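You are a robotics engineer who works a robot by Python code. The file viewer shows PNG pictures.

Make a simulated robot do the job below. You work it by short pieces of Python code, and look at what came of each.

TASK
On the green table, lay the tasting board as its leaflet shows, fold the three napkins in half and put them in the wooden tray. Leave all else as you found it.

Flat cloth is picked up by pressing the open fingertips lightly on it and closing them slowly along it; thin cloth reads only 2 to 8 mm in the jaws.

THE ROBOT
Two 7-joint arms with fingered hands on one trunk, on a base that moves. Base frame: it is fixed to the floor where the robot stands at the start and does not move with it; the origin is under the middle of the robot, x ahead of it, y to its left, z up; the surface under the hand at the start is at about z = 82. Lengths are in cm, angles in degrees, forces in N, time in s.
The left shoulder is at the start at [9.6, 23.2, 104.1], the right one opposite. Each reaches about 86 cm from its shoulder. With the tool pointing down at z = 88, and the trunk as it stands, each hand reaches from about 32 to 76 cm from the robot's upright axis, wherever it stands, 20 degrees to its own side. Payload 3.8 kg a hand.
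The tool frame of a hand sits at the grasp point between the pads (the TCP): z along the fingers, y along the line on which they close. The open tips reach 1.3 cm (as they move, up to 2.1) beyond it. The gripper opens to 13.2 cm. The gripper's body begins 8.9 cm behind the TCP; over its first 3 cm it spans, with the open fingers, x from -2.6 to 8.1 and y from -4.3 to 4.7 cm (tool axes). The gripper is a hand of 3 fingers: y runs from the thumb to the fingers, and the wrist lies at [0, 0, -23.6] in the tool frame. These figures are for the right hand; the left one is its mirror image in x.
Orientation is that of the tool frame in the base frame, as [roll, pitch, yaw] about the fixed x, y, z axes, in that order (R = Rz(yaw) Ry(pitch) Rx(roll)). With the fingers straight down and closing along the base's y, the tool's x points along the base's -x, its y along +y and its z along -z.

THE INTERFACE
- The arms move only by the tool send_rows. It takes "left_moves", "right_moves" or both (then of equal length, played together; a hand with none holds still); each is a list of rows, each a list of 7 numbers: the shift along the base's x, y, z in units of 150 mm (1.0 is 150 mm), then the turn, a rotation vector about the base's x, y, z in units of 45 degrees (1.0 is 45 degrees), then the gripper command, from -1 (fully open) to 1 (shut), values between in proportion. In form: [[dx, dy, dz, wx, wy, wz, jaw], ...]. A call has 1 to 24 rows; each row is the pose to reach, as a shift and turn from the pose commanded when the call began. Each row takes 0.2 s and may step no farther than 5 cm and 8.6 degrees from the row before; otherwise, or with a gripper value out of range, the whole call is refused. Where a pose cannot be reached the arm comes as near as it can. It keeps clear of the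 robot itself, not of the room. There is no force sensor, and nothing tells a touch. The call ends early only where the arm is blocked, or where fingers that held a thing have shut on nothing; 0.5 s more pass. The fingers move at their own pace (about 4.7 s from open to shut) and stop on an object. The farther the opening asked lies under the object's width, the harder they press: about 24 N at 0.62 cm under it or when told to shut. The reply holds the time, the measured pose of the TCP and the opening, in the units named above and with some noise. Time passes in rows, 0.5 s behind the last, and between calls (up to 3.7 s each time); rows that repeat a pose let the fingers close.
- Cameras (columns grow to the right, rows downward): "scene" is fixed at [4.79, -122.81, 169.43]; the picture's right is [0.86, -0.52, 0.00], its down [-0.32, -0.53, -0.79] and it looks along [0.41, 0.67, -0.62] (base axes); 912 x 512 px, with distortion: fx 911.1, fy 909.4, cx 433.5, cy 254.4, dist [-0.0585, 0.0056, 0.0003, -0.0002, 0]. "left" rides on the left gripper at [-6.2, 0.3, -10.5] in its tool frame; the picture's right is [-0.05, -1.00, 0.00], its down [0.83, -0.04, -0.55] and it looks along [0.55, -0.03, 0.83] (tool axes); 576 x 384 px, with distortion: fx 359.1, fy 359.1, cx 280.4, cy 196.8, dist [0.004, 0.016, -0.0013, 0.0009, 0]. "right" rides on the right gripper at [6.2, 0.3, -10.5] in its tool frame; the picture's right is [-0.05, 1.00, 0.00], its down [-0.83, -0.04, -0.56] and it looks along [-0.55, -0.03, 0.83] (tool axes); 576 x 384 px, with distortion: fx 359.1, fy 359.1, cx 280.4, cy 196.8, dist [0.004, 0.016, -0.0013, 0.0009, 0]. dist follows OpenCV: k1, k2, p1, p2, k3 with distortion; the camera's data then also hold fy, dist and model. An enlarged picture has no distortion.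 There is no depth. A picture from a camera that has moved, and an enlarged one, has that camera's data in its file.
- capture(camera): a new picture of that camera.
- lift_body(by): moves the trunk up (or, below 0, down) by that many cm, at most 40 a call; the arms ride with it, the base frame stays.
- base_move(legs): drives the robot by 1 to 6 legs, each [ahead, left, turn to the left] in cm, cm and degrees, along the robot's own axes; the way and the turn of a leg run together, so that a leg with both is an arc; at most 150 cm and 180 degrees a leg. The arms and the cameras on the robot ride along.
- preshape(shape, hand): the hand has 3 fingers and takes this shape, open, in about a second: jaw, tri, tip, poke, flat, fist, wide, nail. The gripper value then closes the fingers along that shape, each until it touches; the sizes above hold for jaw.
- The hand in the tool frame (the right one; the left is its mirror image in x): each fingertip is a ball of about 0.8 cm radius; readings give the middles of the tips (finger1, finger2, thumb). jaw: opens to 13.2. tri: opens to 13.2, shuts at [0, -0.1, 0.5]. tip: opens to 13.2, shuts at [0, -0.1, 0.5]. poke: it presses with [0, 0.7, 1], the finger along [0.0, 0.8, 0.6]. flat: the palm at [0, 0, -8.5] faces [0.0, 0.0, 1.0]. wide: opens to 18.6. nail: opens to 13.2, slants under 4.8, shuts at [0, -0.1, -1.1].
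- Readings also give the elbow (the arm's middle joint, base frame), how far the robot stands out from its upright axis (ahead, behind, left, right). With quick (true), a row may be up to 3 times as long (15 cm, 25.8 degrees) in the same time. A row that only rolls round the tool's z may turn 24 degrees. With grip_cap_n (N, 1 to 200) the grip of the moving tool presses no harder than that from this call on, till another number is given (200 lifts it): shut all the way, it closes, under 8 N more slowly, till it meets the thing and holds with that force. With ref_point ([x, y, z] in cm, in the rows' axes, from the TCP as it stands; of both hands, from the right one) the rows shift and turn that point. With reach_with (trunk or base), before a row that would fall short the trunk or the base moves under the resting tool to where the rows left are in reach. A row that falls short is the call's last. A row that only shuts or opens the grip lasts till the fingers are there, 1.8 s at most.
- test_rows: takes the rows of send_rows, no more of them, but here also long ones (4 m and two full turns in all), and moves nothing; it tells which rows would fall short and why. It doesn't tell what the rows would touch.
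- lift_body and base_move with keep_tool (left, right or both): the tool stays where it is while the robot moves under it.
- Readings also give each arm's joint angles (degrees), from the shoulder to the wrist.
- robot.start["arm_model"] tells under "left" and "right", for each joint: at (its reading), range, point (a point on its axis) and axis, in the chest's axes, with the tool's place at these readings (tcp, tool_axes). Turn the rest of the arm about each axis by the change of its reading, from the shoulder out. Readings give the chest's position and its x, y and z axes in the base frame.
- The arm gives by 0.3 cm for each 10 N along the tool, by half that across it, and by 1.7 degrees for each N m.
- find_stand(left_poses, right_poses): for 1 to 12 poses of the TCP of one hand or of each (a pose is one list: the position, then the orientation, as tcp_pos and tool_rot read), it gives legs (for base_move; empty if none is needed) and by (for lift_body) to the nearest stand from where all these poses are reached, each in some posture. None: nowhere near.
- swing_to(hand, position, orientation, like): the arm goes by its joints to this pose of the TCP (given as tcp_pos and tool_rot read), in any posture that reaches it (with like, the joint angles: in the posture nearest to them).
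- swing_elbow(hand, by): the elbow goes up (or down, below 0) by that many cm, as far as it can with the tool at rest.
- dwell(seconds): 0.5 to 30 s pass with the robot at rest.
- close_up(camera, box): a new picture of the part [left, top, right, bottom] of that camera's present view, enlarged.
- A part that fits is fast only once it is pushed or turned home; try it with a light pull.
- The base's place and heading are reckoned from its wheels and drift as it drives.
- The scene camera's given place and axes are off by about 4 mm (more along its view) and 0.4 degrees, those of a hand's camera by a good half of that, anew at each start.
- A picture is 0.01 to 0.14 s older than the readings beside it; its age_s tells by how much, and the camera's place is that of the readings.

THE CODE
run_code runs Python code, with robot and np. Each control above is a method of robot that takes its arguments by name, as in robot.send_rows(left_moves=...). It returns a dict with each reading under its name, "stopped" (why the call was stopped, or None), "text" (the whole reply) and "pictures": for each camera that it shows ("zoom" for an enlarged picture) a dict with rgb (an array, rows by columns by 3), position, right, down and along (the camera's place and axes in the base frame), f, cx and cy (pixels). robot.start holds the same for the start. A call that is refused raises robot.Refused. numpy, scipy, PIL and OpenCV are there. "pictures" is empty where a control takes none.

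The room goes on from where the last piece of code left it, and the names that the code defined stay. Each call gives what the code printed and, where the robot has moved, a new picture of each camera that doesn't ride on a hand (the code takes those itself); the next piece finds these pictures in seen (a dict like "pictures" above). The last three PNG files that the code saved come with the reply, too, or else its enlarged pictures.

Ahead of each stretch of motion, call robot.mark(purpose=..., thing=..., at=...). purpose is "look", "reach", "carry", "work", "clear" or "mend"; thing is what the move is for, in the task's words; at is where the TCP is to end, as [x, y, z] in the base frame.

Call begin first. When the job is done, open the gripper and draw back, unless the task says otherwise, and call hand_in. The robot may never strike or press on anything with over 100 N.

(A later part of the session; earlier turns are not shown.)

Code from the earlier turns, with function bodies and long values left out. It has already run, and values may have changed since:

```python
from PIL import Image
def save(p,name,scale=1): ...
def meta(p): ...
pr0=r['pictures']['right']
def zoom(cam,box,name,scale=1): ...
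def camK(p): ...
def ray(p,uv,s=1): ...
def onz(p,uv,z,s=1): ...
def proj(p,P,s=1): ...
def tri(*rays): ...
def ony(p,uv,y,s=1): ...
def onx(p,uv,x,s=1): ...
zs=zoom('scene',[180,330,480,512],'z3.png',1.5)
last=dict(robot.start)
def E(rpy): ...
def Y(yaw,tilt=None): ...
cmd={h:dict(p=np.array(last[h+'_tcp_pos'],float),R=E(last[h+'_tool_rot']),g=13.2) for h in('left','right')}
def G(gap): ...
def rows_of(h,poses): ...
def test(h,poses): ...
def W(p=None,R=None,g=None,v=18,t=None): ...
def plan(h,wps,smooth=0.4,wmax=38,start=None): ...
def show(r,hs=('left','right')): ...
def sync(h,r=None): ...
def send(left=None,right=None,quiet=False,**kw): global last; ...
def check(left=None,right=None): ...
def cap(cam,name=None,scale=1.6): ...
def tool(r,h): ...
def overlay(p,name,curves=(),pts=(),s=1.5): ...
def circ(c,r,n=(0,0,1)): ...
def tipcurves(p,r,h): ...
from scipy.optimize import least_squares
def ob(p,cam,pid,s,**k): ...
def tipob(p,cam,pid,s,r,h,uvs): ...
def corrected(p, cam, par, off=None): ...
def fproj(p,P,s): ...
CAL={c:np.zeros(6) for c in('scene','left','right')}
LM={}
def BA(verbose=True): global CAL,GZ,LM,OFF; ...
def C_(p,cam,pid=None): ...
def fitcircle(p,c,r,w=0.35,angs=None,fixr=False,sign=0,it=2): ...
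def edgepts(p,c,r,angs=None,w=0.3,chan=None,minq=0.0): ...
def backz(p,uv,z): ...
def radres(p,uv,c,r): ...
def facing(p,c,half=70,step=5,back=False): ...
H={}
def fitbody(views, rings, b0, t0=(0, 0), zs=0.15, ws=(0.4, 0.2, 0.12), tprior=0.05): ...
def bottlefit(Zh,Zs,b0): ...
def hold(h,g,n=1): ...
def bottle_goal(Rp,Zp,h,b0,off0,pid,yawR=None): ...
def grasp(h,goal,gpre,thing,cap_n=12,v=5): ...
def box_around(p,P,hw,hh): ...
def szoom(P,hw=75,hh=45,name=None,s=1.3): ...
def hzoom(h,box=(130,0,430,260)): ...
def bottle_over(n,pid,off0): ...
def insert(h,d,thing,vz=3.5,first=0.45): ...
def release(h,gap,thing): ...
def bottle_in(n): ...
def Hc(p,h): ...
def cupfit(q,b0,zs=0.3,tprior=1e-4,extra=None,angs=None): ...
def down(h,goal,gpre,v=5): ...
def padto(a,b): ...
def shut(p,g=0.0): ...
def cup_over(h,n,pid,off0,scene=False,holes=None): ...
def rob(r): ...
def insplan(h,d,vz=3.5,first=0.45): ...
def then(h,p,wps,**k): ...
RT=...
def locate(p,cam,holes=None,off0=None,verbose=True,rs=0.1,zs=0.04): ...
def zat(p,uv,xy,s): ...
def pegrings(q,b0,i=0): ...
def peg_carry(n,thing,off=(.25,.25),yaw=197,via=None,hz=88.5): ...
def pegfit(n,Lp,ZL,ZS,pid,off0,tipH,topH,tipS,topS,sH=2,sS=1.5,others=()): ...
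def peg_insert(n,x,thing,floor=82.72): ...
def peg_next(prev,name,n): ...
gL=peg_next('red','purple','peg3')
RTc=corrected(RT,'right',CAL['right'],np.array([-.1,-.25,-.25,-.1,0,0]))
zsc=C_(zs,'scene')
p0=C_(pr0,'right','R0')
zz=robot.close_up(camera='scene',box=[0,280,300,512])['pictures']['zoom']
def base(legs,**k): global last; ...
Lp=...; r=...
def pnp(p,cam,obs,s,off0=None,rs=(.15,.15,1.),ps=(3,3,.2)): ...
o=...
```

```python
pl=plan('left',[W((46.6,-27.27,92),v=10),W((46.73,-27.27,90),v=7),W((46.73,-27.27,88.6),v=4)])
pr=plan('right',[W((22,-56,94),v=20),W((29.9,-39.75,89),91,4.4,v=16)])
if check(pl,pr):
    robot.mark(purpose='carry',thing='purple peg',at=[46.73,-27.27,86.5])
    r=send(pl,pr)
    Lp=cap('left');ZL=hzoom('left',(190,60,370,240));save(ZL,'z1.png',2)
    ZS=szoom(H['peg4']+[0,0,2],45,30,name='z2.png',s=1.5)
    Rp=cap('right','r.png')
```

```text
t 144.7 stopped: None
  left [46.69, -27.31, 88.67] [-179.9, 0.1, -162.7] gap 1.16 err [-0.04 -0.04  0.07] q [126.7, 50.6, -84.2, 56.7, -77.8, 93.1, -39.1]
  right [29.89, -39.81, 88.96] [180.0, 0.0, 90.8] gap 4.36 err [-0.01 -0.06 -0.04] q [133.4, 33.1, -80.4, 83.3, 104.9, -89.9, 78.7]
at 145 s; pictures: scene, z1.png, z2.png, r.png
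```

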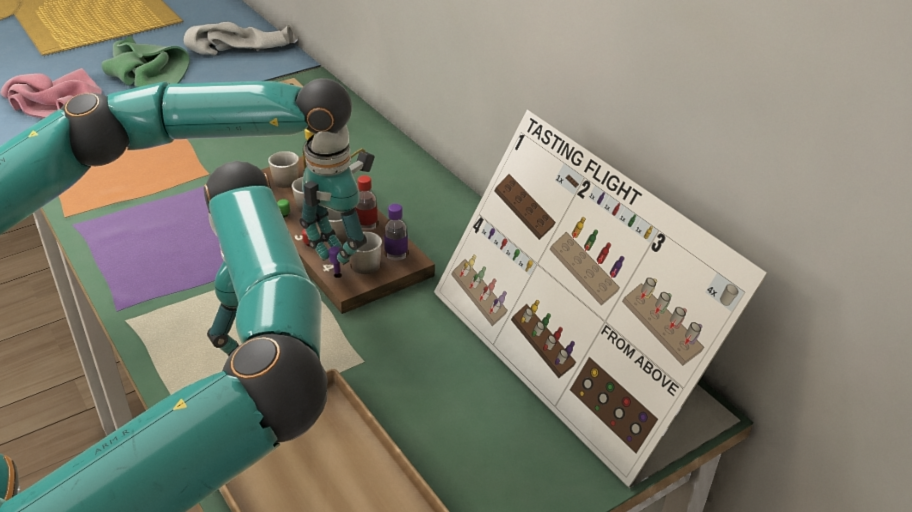

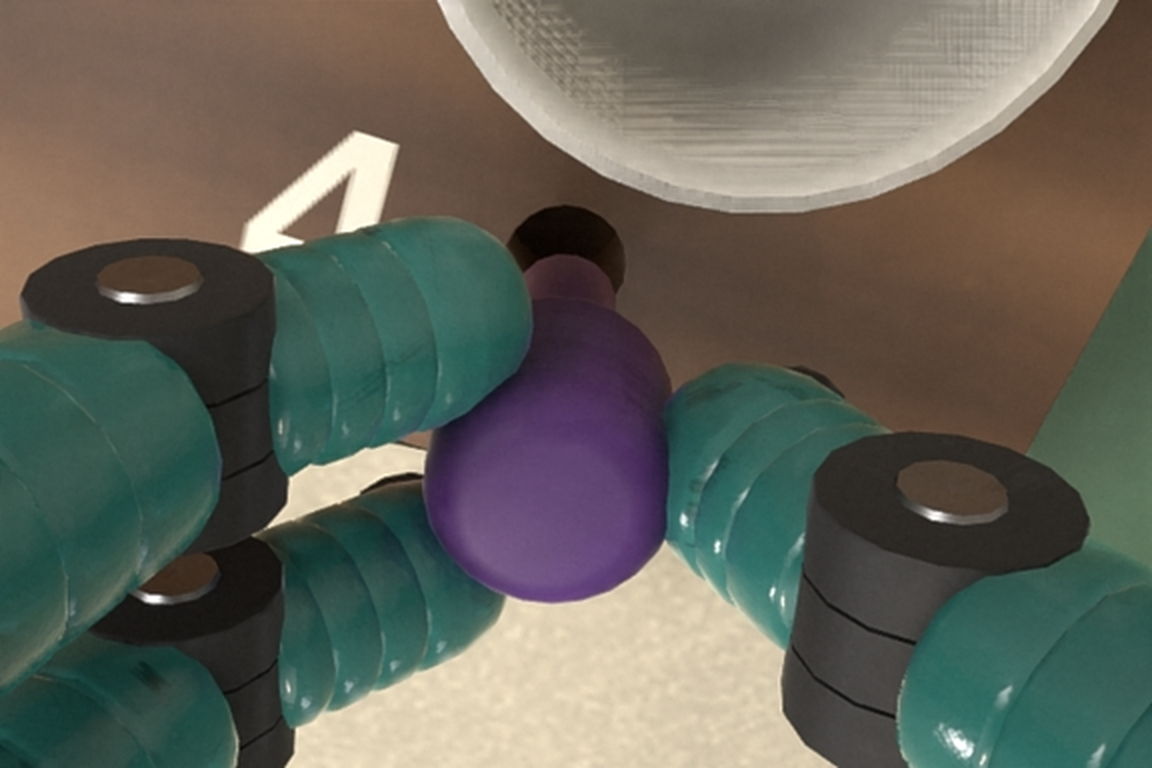

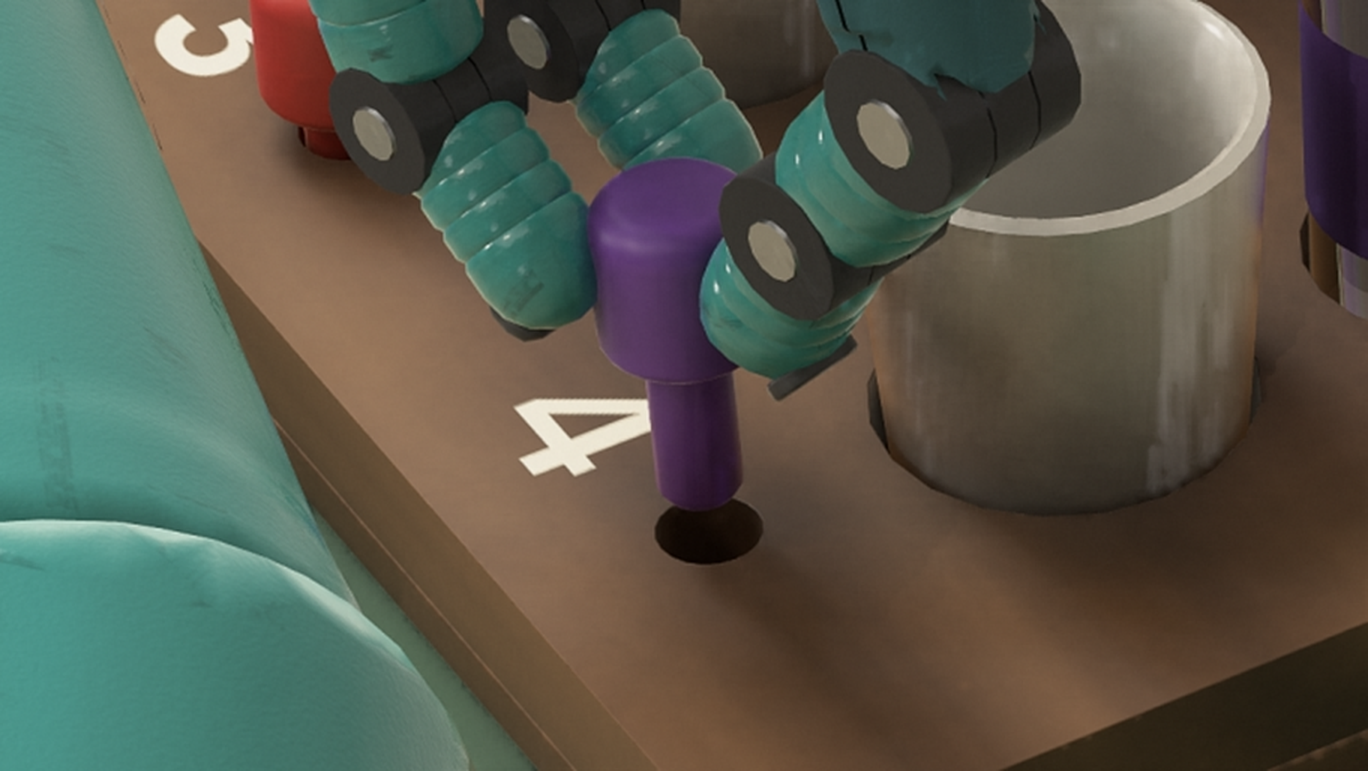

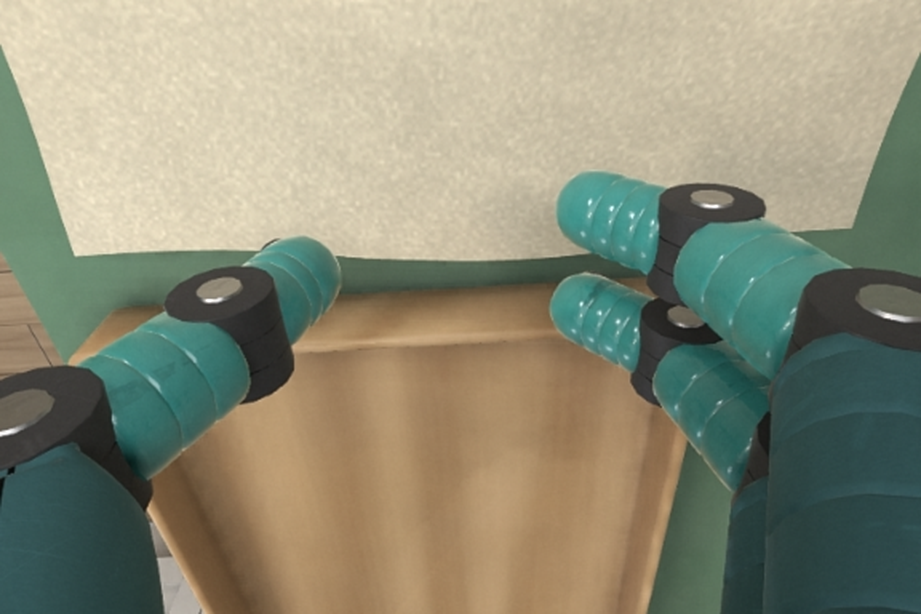

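```python
x=pegfit('peg4',Lp,ZL,ZS,'L17',[.19,.62,.15,0,0,.18],(567,297),(547,490),(700,483),(668,207),others=[('peg4',np.arange(-45,75,5))])
Image.open('z2.png').save('z3.png')
if np.linalg.norm(x[:2]-H['peg4'][:2])<0.3 and 84.6<x[2]<85.2:
    r=peg_insert('peg4',x,'purple peg')
oR=pnp(Rp,'right',[(LM['wFR'],(74,255)),(LM['wBR'],(852,229))],1.6,[.3,.2,-.25,-.2,0,.2],rs=(.15,.15,.3),ps=(1,1,.5))
```

```text
off [ 0.19  0.64  0.15  0.   -0.    0.18] holes ['peg4'] inliers 30 of 30
hole resid [ 0.   -0.01]
[ 46.83 -26.65  85.02] [0.000993605869674232, 0.000993605869704321] [ 46.81 -26.48  88.92] [0.030408156313707267, 0.03040815631369916]
bottom [ 46.82 -26.65  84.89] tilt deg [-1.27  1.41] inl 110 137
hole [ 46.89 -26.6   84.29]
t 146.6 stopped: None
  left [46.78, -27.29, 86.49] [-179.9, 0.1, -162.7] gap 1.16 err [-0.05 -0.05  0.06] q [124.7, 50.6, -84.4, 57.7, -78.5, 91.0, -38.7]
[[-1.21, 1.17, 0.47], [1.19, 1.25, 0.44], [-0.03, -1.42, 0.32]]
off [ 0.22 -0.25 -0.25 -0.2   0.    0.2 ] res [ 0.01  0.01 -0.01  0.02]
at 147 s; pictures: scene, z1.png, z3.png, z2.png
```

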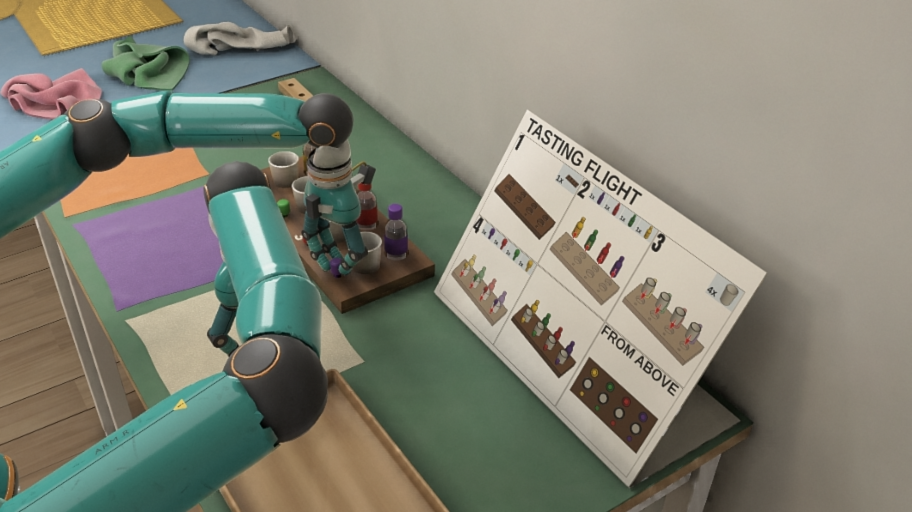

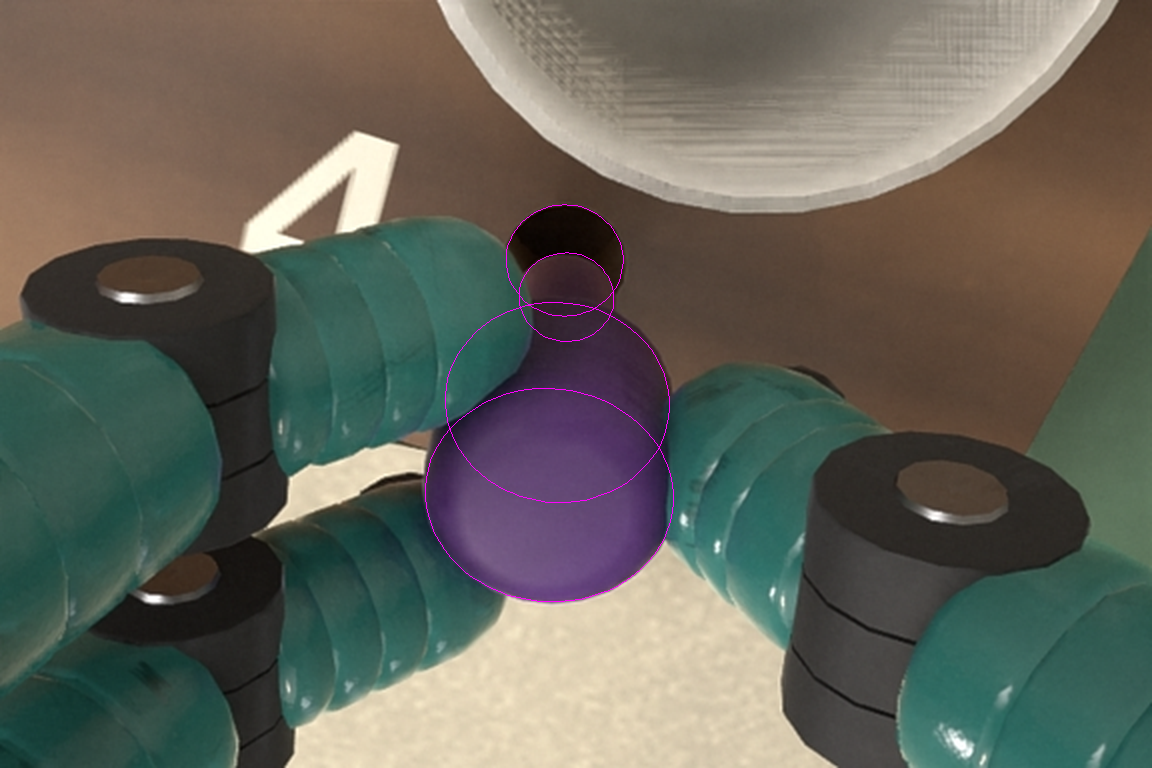

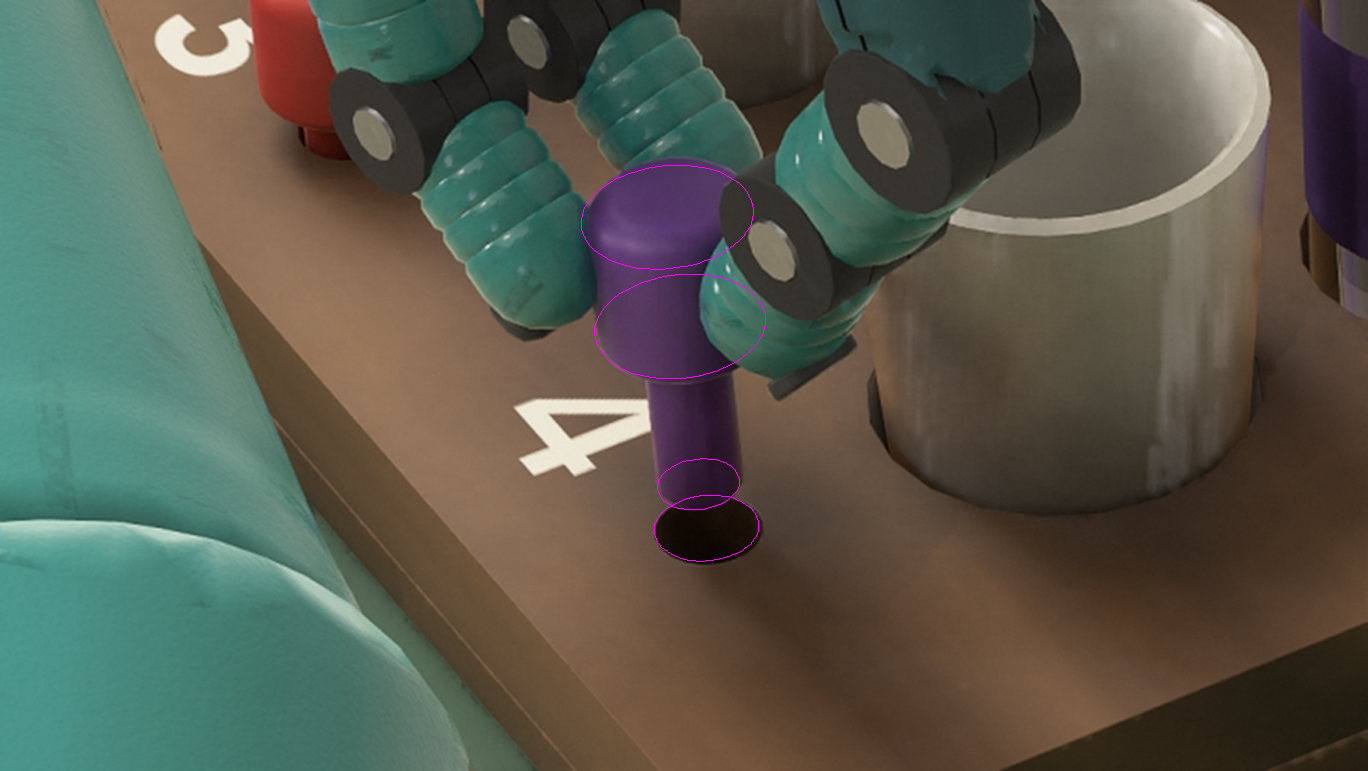

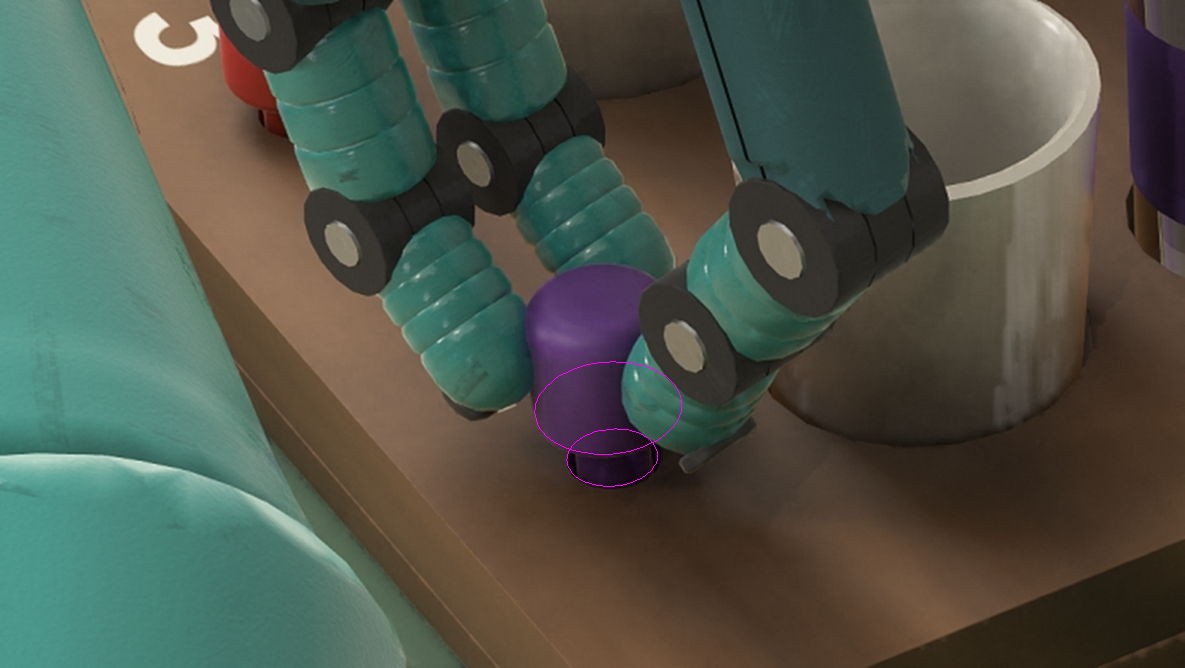

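```python
release('left',3.4,'purple peg')
c=cmd['left']['p']
pl=plan('left',[W(c+[0,0,3.4],v=9),W((42,-25.5,91.5),210,v=14),W((29.75,-21.1,88.5),270.7,4.4,v=15)])
pr=plan('right',[W((29.98,-39.3,88.8),v=0.5)])
if check(pl):
    robot.mark(purpose='reach',thing='white napkin',at=[29.75,-21.1,83.0])
    r=send(pl)
    Lp=cap('left','l.png')
    z=szoom(H['cup3']+[0,0,3],120,80,name='z2.png')
```

```text
t 151.1 stopped: None
  left [29.71, -21.12, 88.55] [-179.9, 0.2, -89.4] gap 4.36 err [-0.04 -0.02  0.05] q [128.4, 83.0, -86.6, 109.8, -74.0, 87.6, 54.3]
at 151 s; pictures: scene, l.png, z2.png
```

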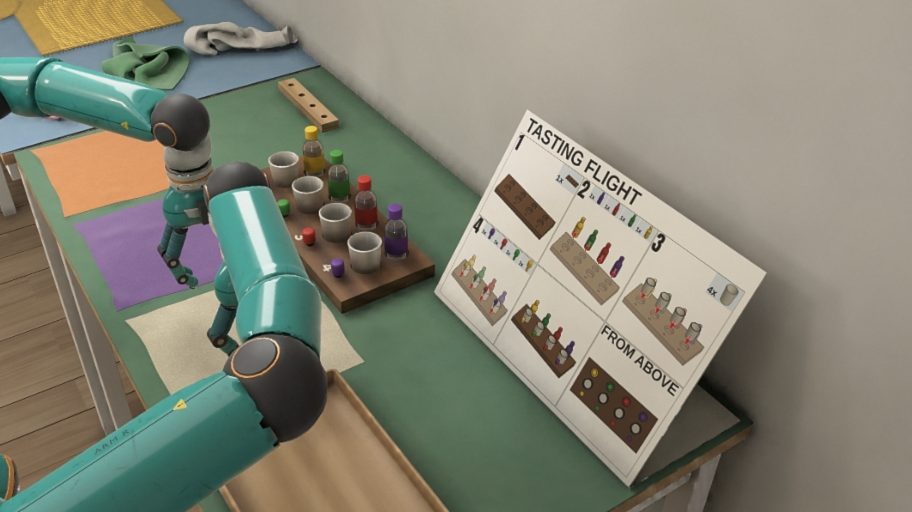

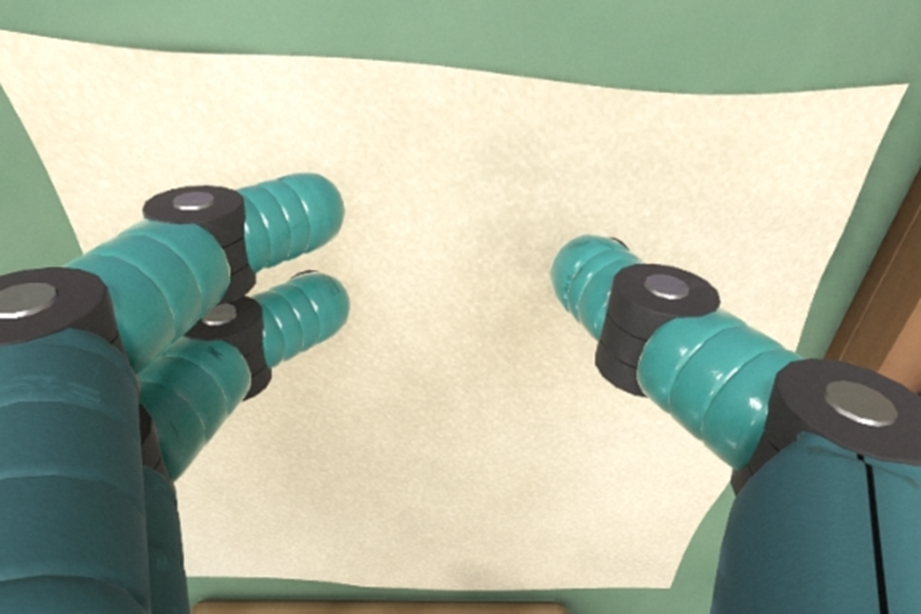

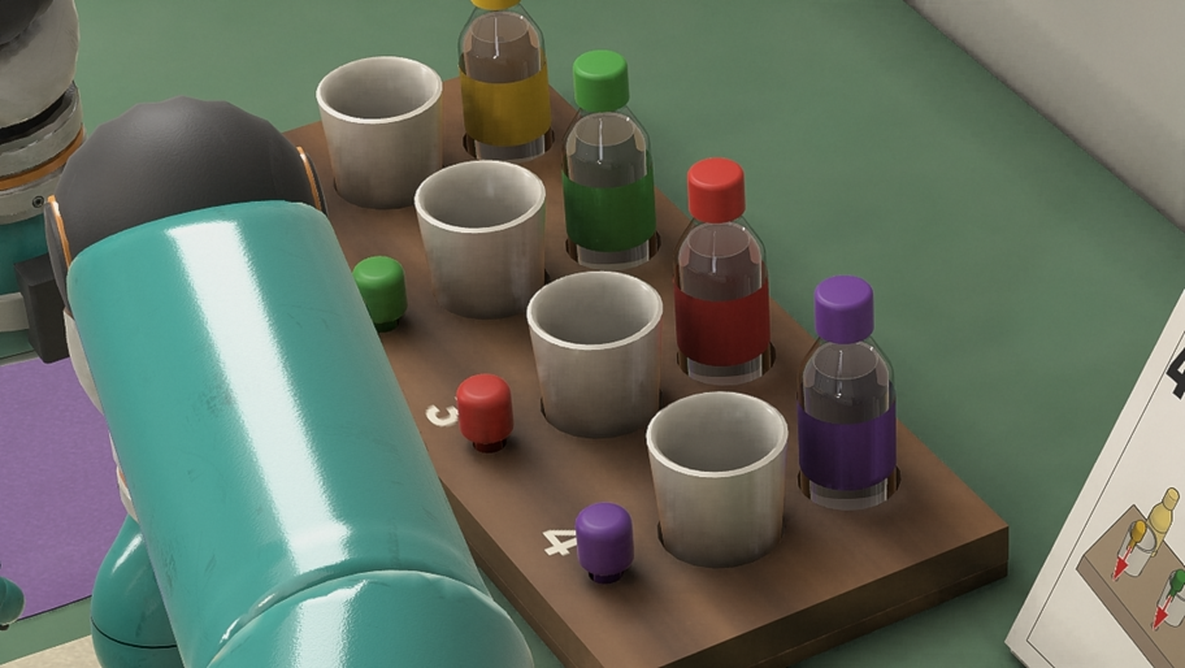

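```python
oL=pnp(Lp,'left',[(LM['wBL'],(909,84)),(LM['wBR'],(671,588))],1.6,[.2,.6,.12,0,0,.18],rs=(.15,.15,.3),ps=(1,1,.3))
tL=np.array([29.93,-20.6,83.15])-oL[:3];tR=np.array([30.2,-39.55,83.15])-oR[:3];print(tL,tR)
pl=plan('left',[W(tL+[0,0,1.2],v=8),W(tL,v=2.5)]);pr=plan('right',[W(tR+[0,0,1.2],v=8),W(tR,v=2.5)])
if abs(oL[2]-.12)<.2 and check(pl,pr):
    robot.mark(purpose='reach',thing='white napkin',at=tL.round(2).tolist())
    r=send(pl,pr);print(r['left_fingertips'],r['right_fingertips'])
    Lp=cap('left','l.png');Rp=cap('right','r.png')
    z=szoom([29,-22,84],60,40,name='z2.png')
```

```text
off [-0.06  0.43  0.38 -0.04 -0.01  0.24] res [-0.11 -0.14  0.18  0.43]
[ 29.99 -21.03  82.77] [ 29.98 -39.3   83.4 ]
at 151 s; pictures: none, as the robot has not moved
```

```python
z=szoom([28,-24,88],60,40)
def tipc(p,h,o):
    t,R=tool(last,h);return [circ(t+o[:3]+R.apply(f),0.8,t-p['position']) for f in last[h+'_fingertips']]
overlay(z,'z1.png',tipc(z,'left',oL)+tipc(z,'right',oR),s=1.5)
z=szoom([28,-39,88],60,40)
overlay(z,'z2.png',tipc(z,'left',oL)+tipc(z,'right',oR),s=1.5)
```

```text
at 151 s; pictures: z1.png, z2.png
```

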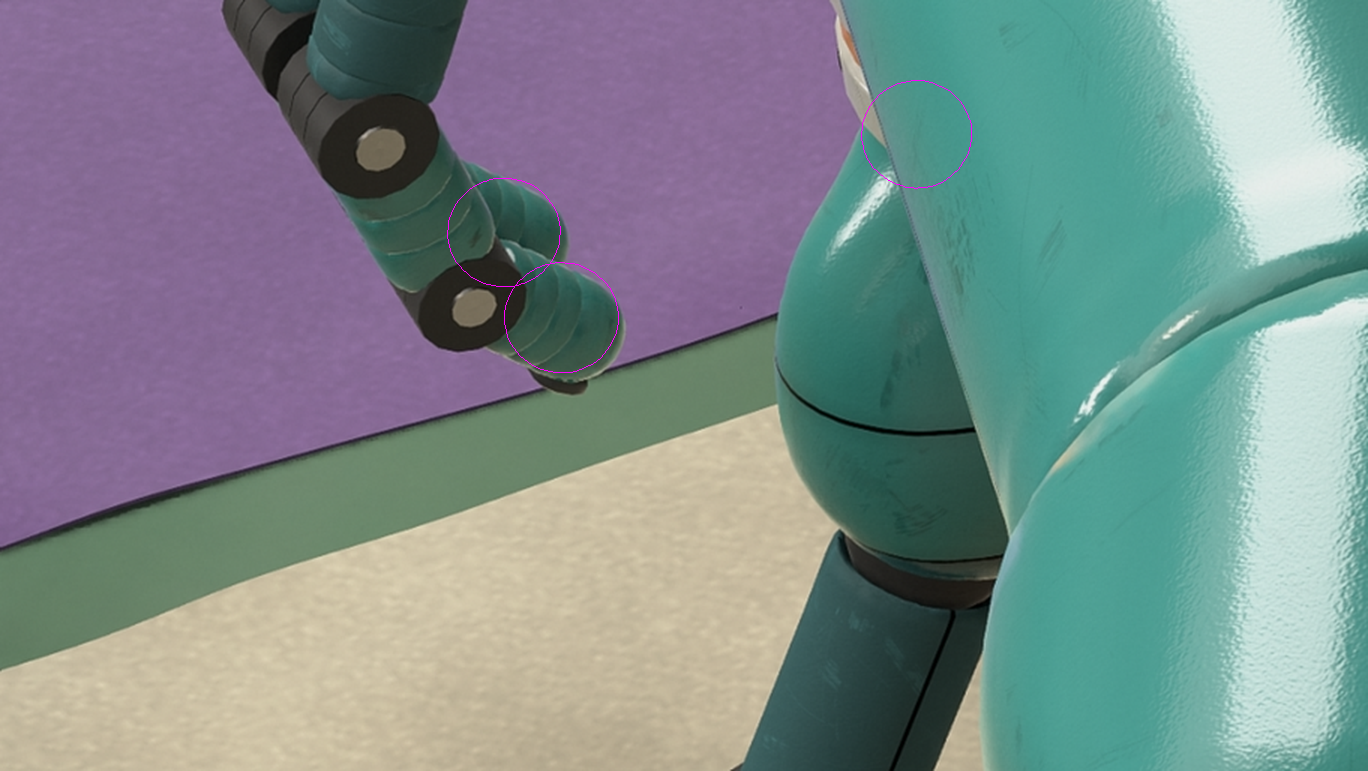

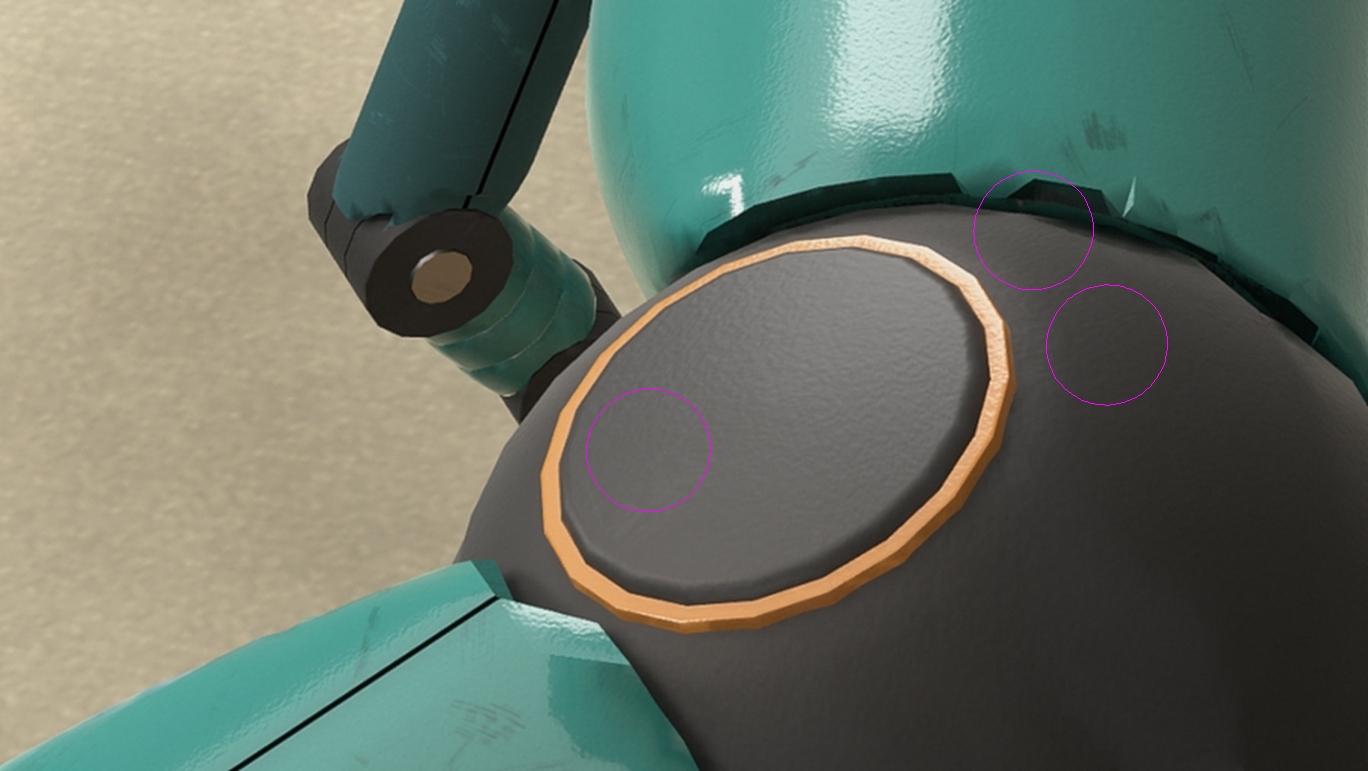

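```python
oL[:3]=[.05,.43,.2]
tL=np.array([29.93,-20.6,83.15])-oL[:3];tR=np.array([30.2,-39.55,83.15])-oR[:3];print(tL,tR)
pl=plan('left',[W(tL+[0,0,1.2],v=8),W(tL,v=2.5)]);pr=plan('right',[W(tR+[0,0,1.2],v=8),W(tR,v=2.5)])
if check(pl,pr):
    robot.mark(purpose='reach',thing='white napkin',at=tL.round(2).tolist())
    r=send(pl,pr);print(r['left_fingertips'],r['right_fingertips'])
    Lp=cap('left','l.png');Rp=cap('right','r.png')
    z=szoom([29,-22,84],60,40,name='z2.png')
```

```text
[ 29.88 -21.03  82.95] [ 29.98 -39.3   83.4 ]
t 153.1 stopped: None
  left [29.81, -21.09, 83.31] [179.9, 0.2, -89.6] gap 4.39 err [-0.07 -0.06  0.36] q [124.2, 81.9, -90.2, 111.2, -78.3, 81.0, 54.8]
  right [29.94, -39.38, 83.45] [179.9, 0.0, 90.7] gap 4.36 err [-0.04 -0.08  0.05] q [129.4, 31.4, -83.8, 84.4, 101.2, -84.7, 79.8]
[[-1.17, 2.87, 0.61], [1.23, 2.85, 0.54], [0.05, -3.11, 0.42]] [[1.27, 3.0, 0.46], [-1.2, 2.94, 0.54], [0.04, -3.08, 0.43]]
at 153 s; pictures: scene, l.png, r.png, z2.png
```

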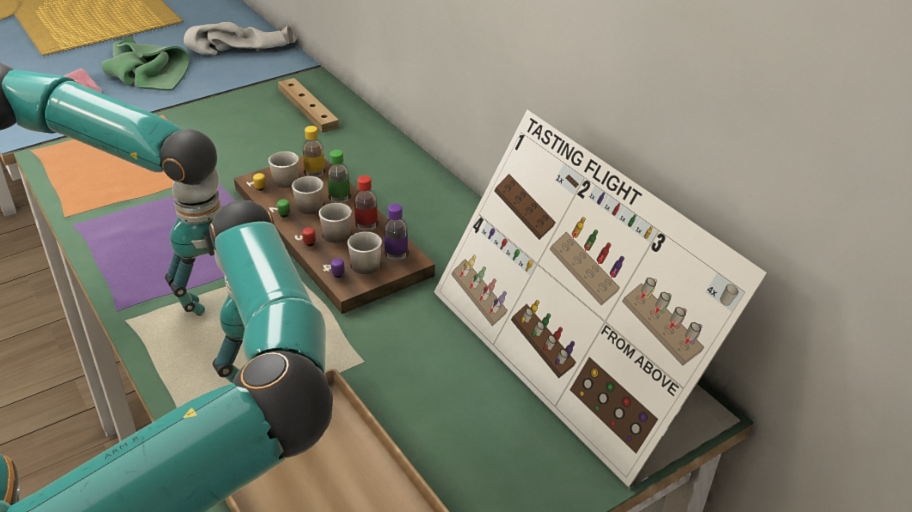

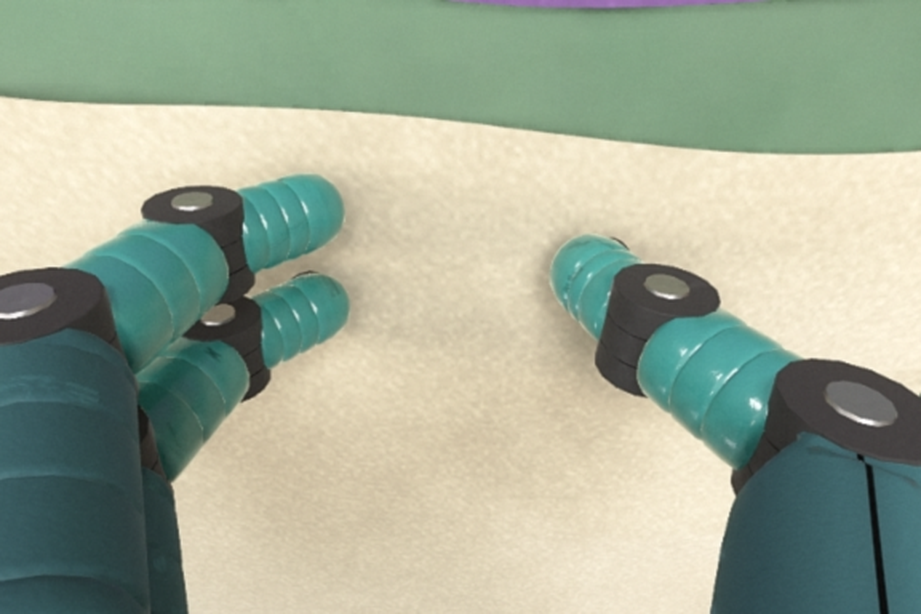

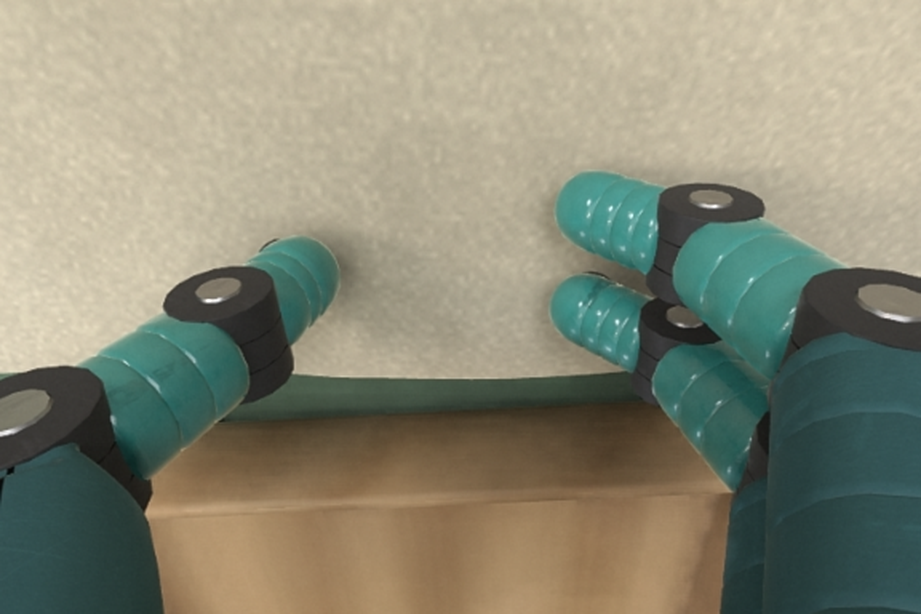

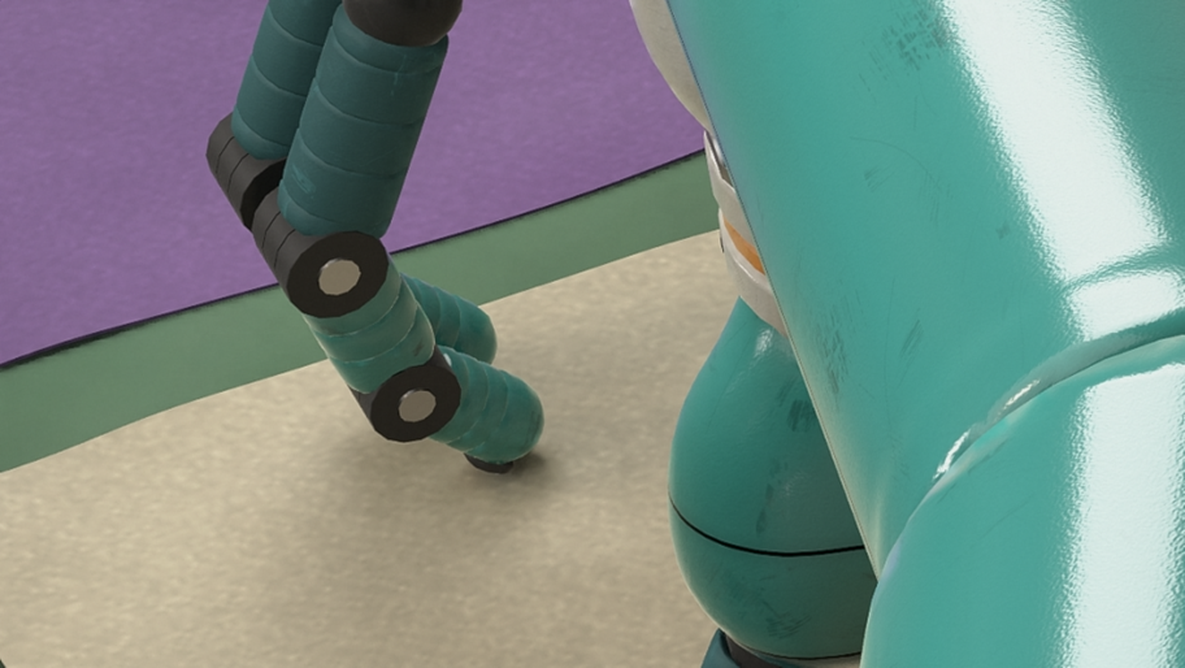

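```python
def pinch(dzl=0,dzr=0,g0=4.4,step=0.42):
    gs=list(np.arange(g0-step,1.25,-step))+[0.0,0.0,0.0]
    P={}
    for h,dz in(('left',dzl),('right',dzr)):
        c=cmd[h];P[h]=[(c['p']+[0,0,dz],c['R'],g) for g in gs]
    r=send(P['left'],P['right'],grip_cap_n=200);print(r['left_fingertips'],r['right_fingertips']);return r
robot.mark(purpose='work',thing='white napkin',at=cmd['left']['p'].round(2).tolist())
r=pinch(.13,-.17)
Lp=cap('left','l.png');Rp=cap('right','r.png')
z=szoom([29,-27,84],110,75,name='z2.png')
```

```text
STOPPED time: 154.6
left_tcp_pos: [29.82, -21.15, 83.37]
left_tool_rot: [-180.0, 0.2, -89.6]
left_finger_gap: 3.6
left_shape: jaw
left_fingertips: [[-1.22, 2.63, 0.46], [1.15, 2.61, 0.5], [0.04, -2.79, 0.35]]
left_joint angles: [124.2, 82.0, -90.1, 111.4, -78.3, 80.9, 55.1]
left_elbow: [10.41, 1.1, 111.2]
right_tcp_pos: [29.94, -39.33, 83.47]
right_tool_rot: [179.8, -0.1, 90.7]
right_finger_gap: 3.6
right_shape: jaw
right_fingertips: [[1.23, 2.73, 0.59], [-1.21, 2.65, 0.61], [0.04, -2.7, 0.38]]
right_joint angles: [129.4, 31.4, -83.8, 84.5, 101.1, -84.7, 79.9]
right_elbow: [22.2, -68.19, 109.2]
left joints allow a turn about the tool's z of: [220.0, -120.0]
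right joints allow a turn about the tool's z of: [90.0, -250.0]
trunk travel left (down, up): [-32.7, 15.4]
robot x, y, heading: [-19.58, -46.62, 0.4]
stands out: [56.0, 28.0, 55.0, 31.0]
chest position: [-14.5, -46.27, 102.71]
chest axes: [[0.8592, 0.0041, -0.5116], [-0.0048, 1.0, 0.0001], [0.5116, 0.0024, 0.8592]]
stopped in row 2 (right hand): the held thing left the tool; the commanded pose is now the measured one
t 154.6 stopped: stopped in row 2 (right hand): the held thing left the tool; the commanded pose is now the measured one
  left [29.82, -21.15, 83.37] [-180.0, 0.2, -89.6] gap 3.6 err [0. 0. 0.] q [124.2, 82.0, -90.1, 111.4, -78.3, 80.9, 55.1]
  right [29.94, -39.33, 83.47] [179.8, -0.1, 90.7] gap 3.6 err [0. 0. 0.] q [129.4, 31.4, -83.8, 84.5, 101.1, -84.7, 79.9]
[[-1.22, 2.63, 0.46], [1.15, 2.61, 0.5], [0.04, -2.79, 0.35]] [[1.23, 2.73, 0.59], [-1.21, 2.65, 0.61], [0.04, -2.7, 0.38]]
at 155 s; pictures: scene, l.png, r.png, z2.png
```

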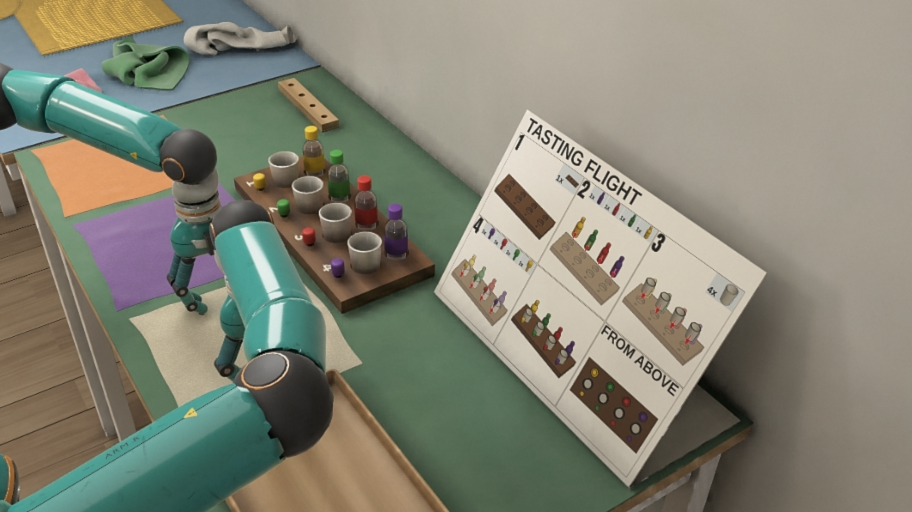

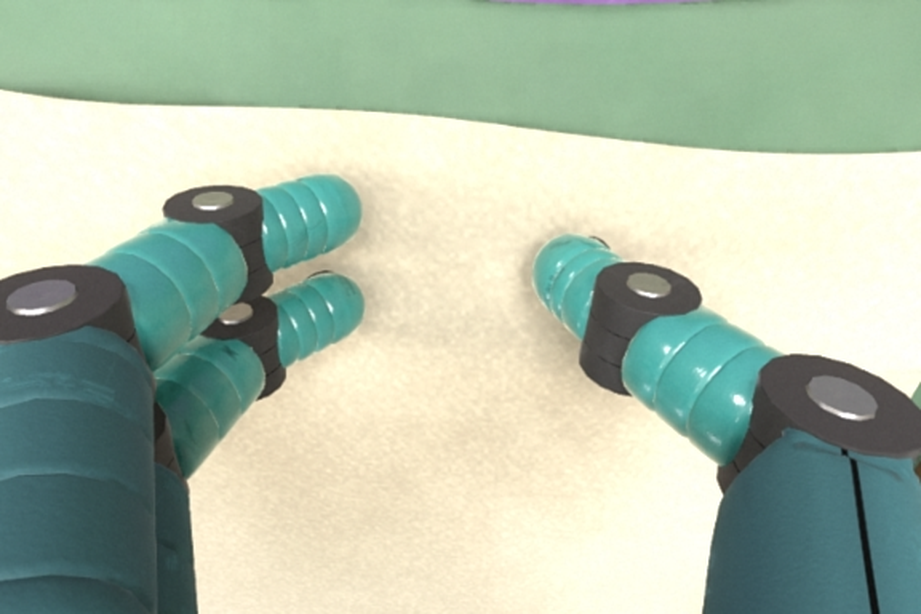

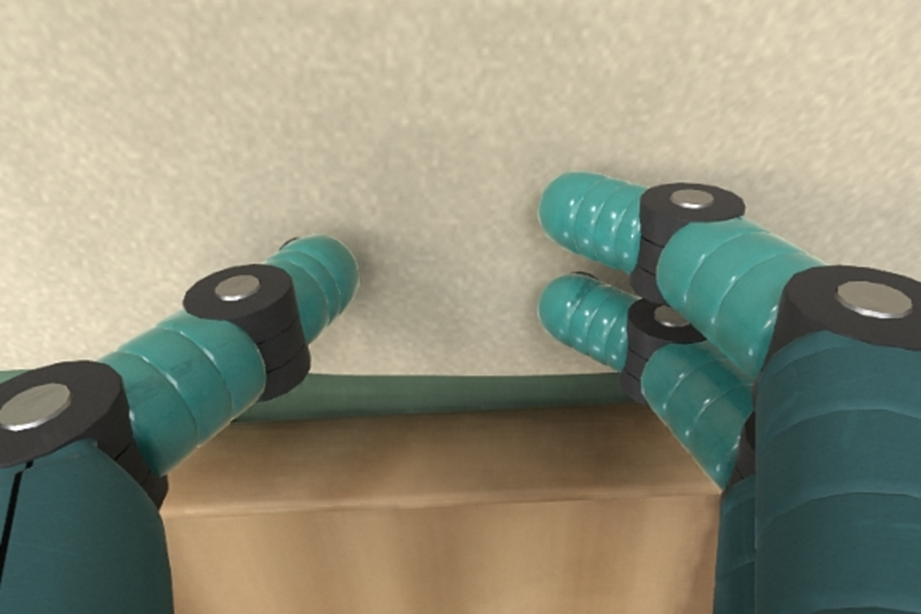

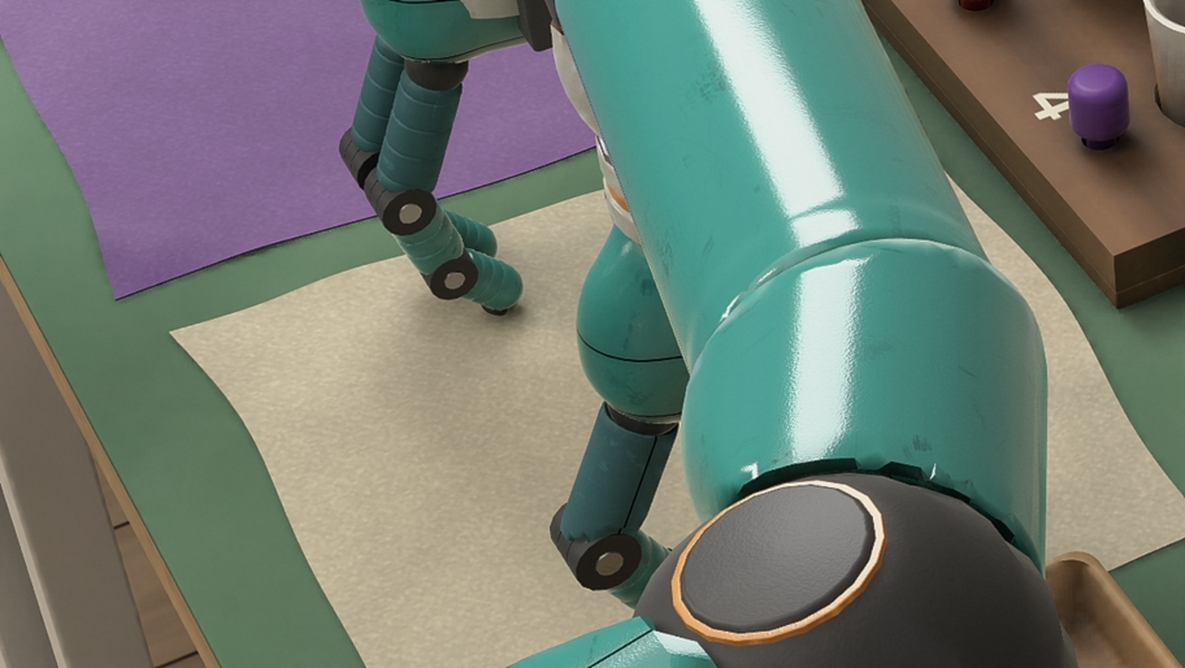

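```python
cmd['left']['g']=cmd['right']['g']=3.6
P={}
for h,dz in(('left',-.28),('right',-.25)):
    c=cmd[h];P[h]=[(c['p']+[0,0,dz],c['R'],g) for g in(3.6,3.1,2.6,2.1,1.6,0,0)]
r=send(P['left'],P['right']);print(r['left_fingertips'],r['right_fingertips'])
Lp=cap('left','l.png');Rp=cap('right','r.png')
z=szoom([29,-27,84],110,75,name='z2.png')
```

```text
t 159.1 stopped: None
  left [29.73, -21.19, 83.08] [-180.0, 0.2, -89.6] gap 0.07 err [-0.09 -0.04 -0.01] q [123.9, 82.0, -90.2, 111.6, -78.6, 80.6, 55.2]
  right [29.93, -39.35, 83.26] [179.8, 0.0, 90.7] gap 0.63 err [-0.01 -0.02  0.04] q [129.2, 31.4, -83.8, 84.5, 100.9, -84.5, 80.0]
[[-1.27, -0.02, 0.32], [1.28, 0.04, 0.07], [-0.01, 0.12, -0.18]] [[1.24, 0.7, 0.31], [-1.15, 0.55, 0.26], [-0.06, -0.51, -0.04]]
at 159 s; pictures: scene, l.png, r.png, z2.png
```

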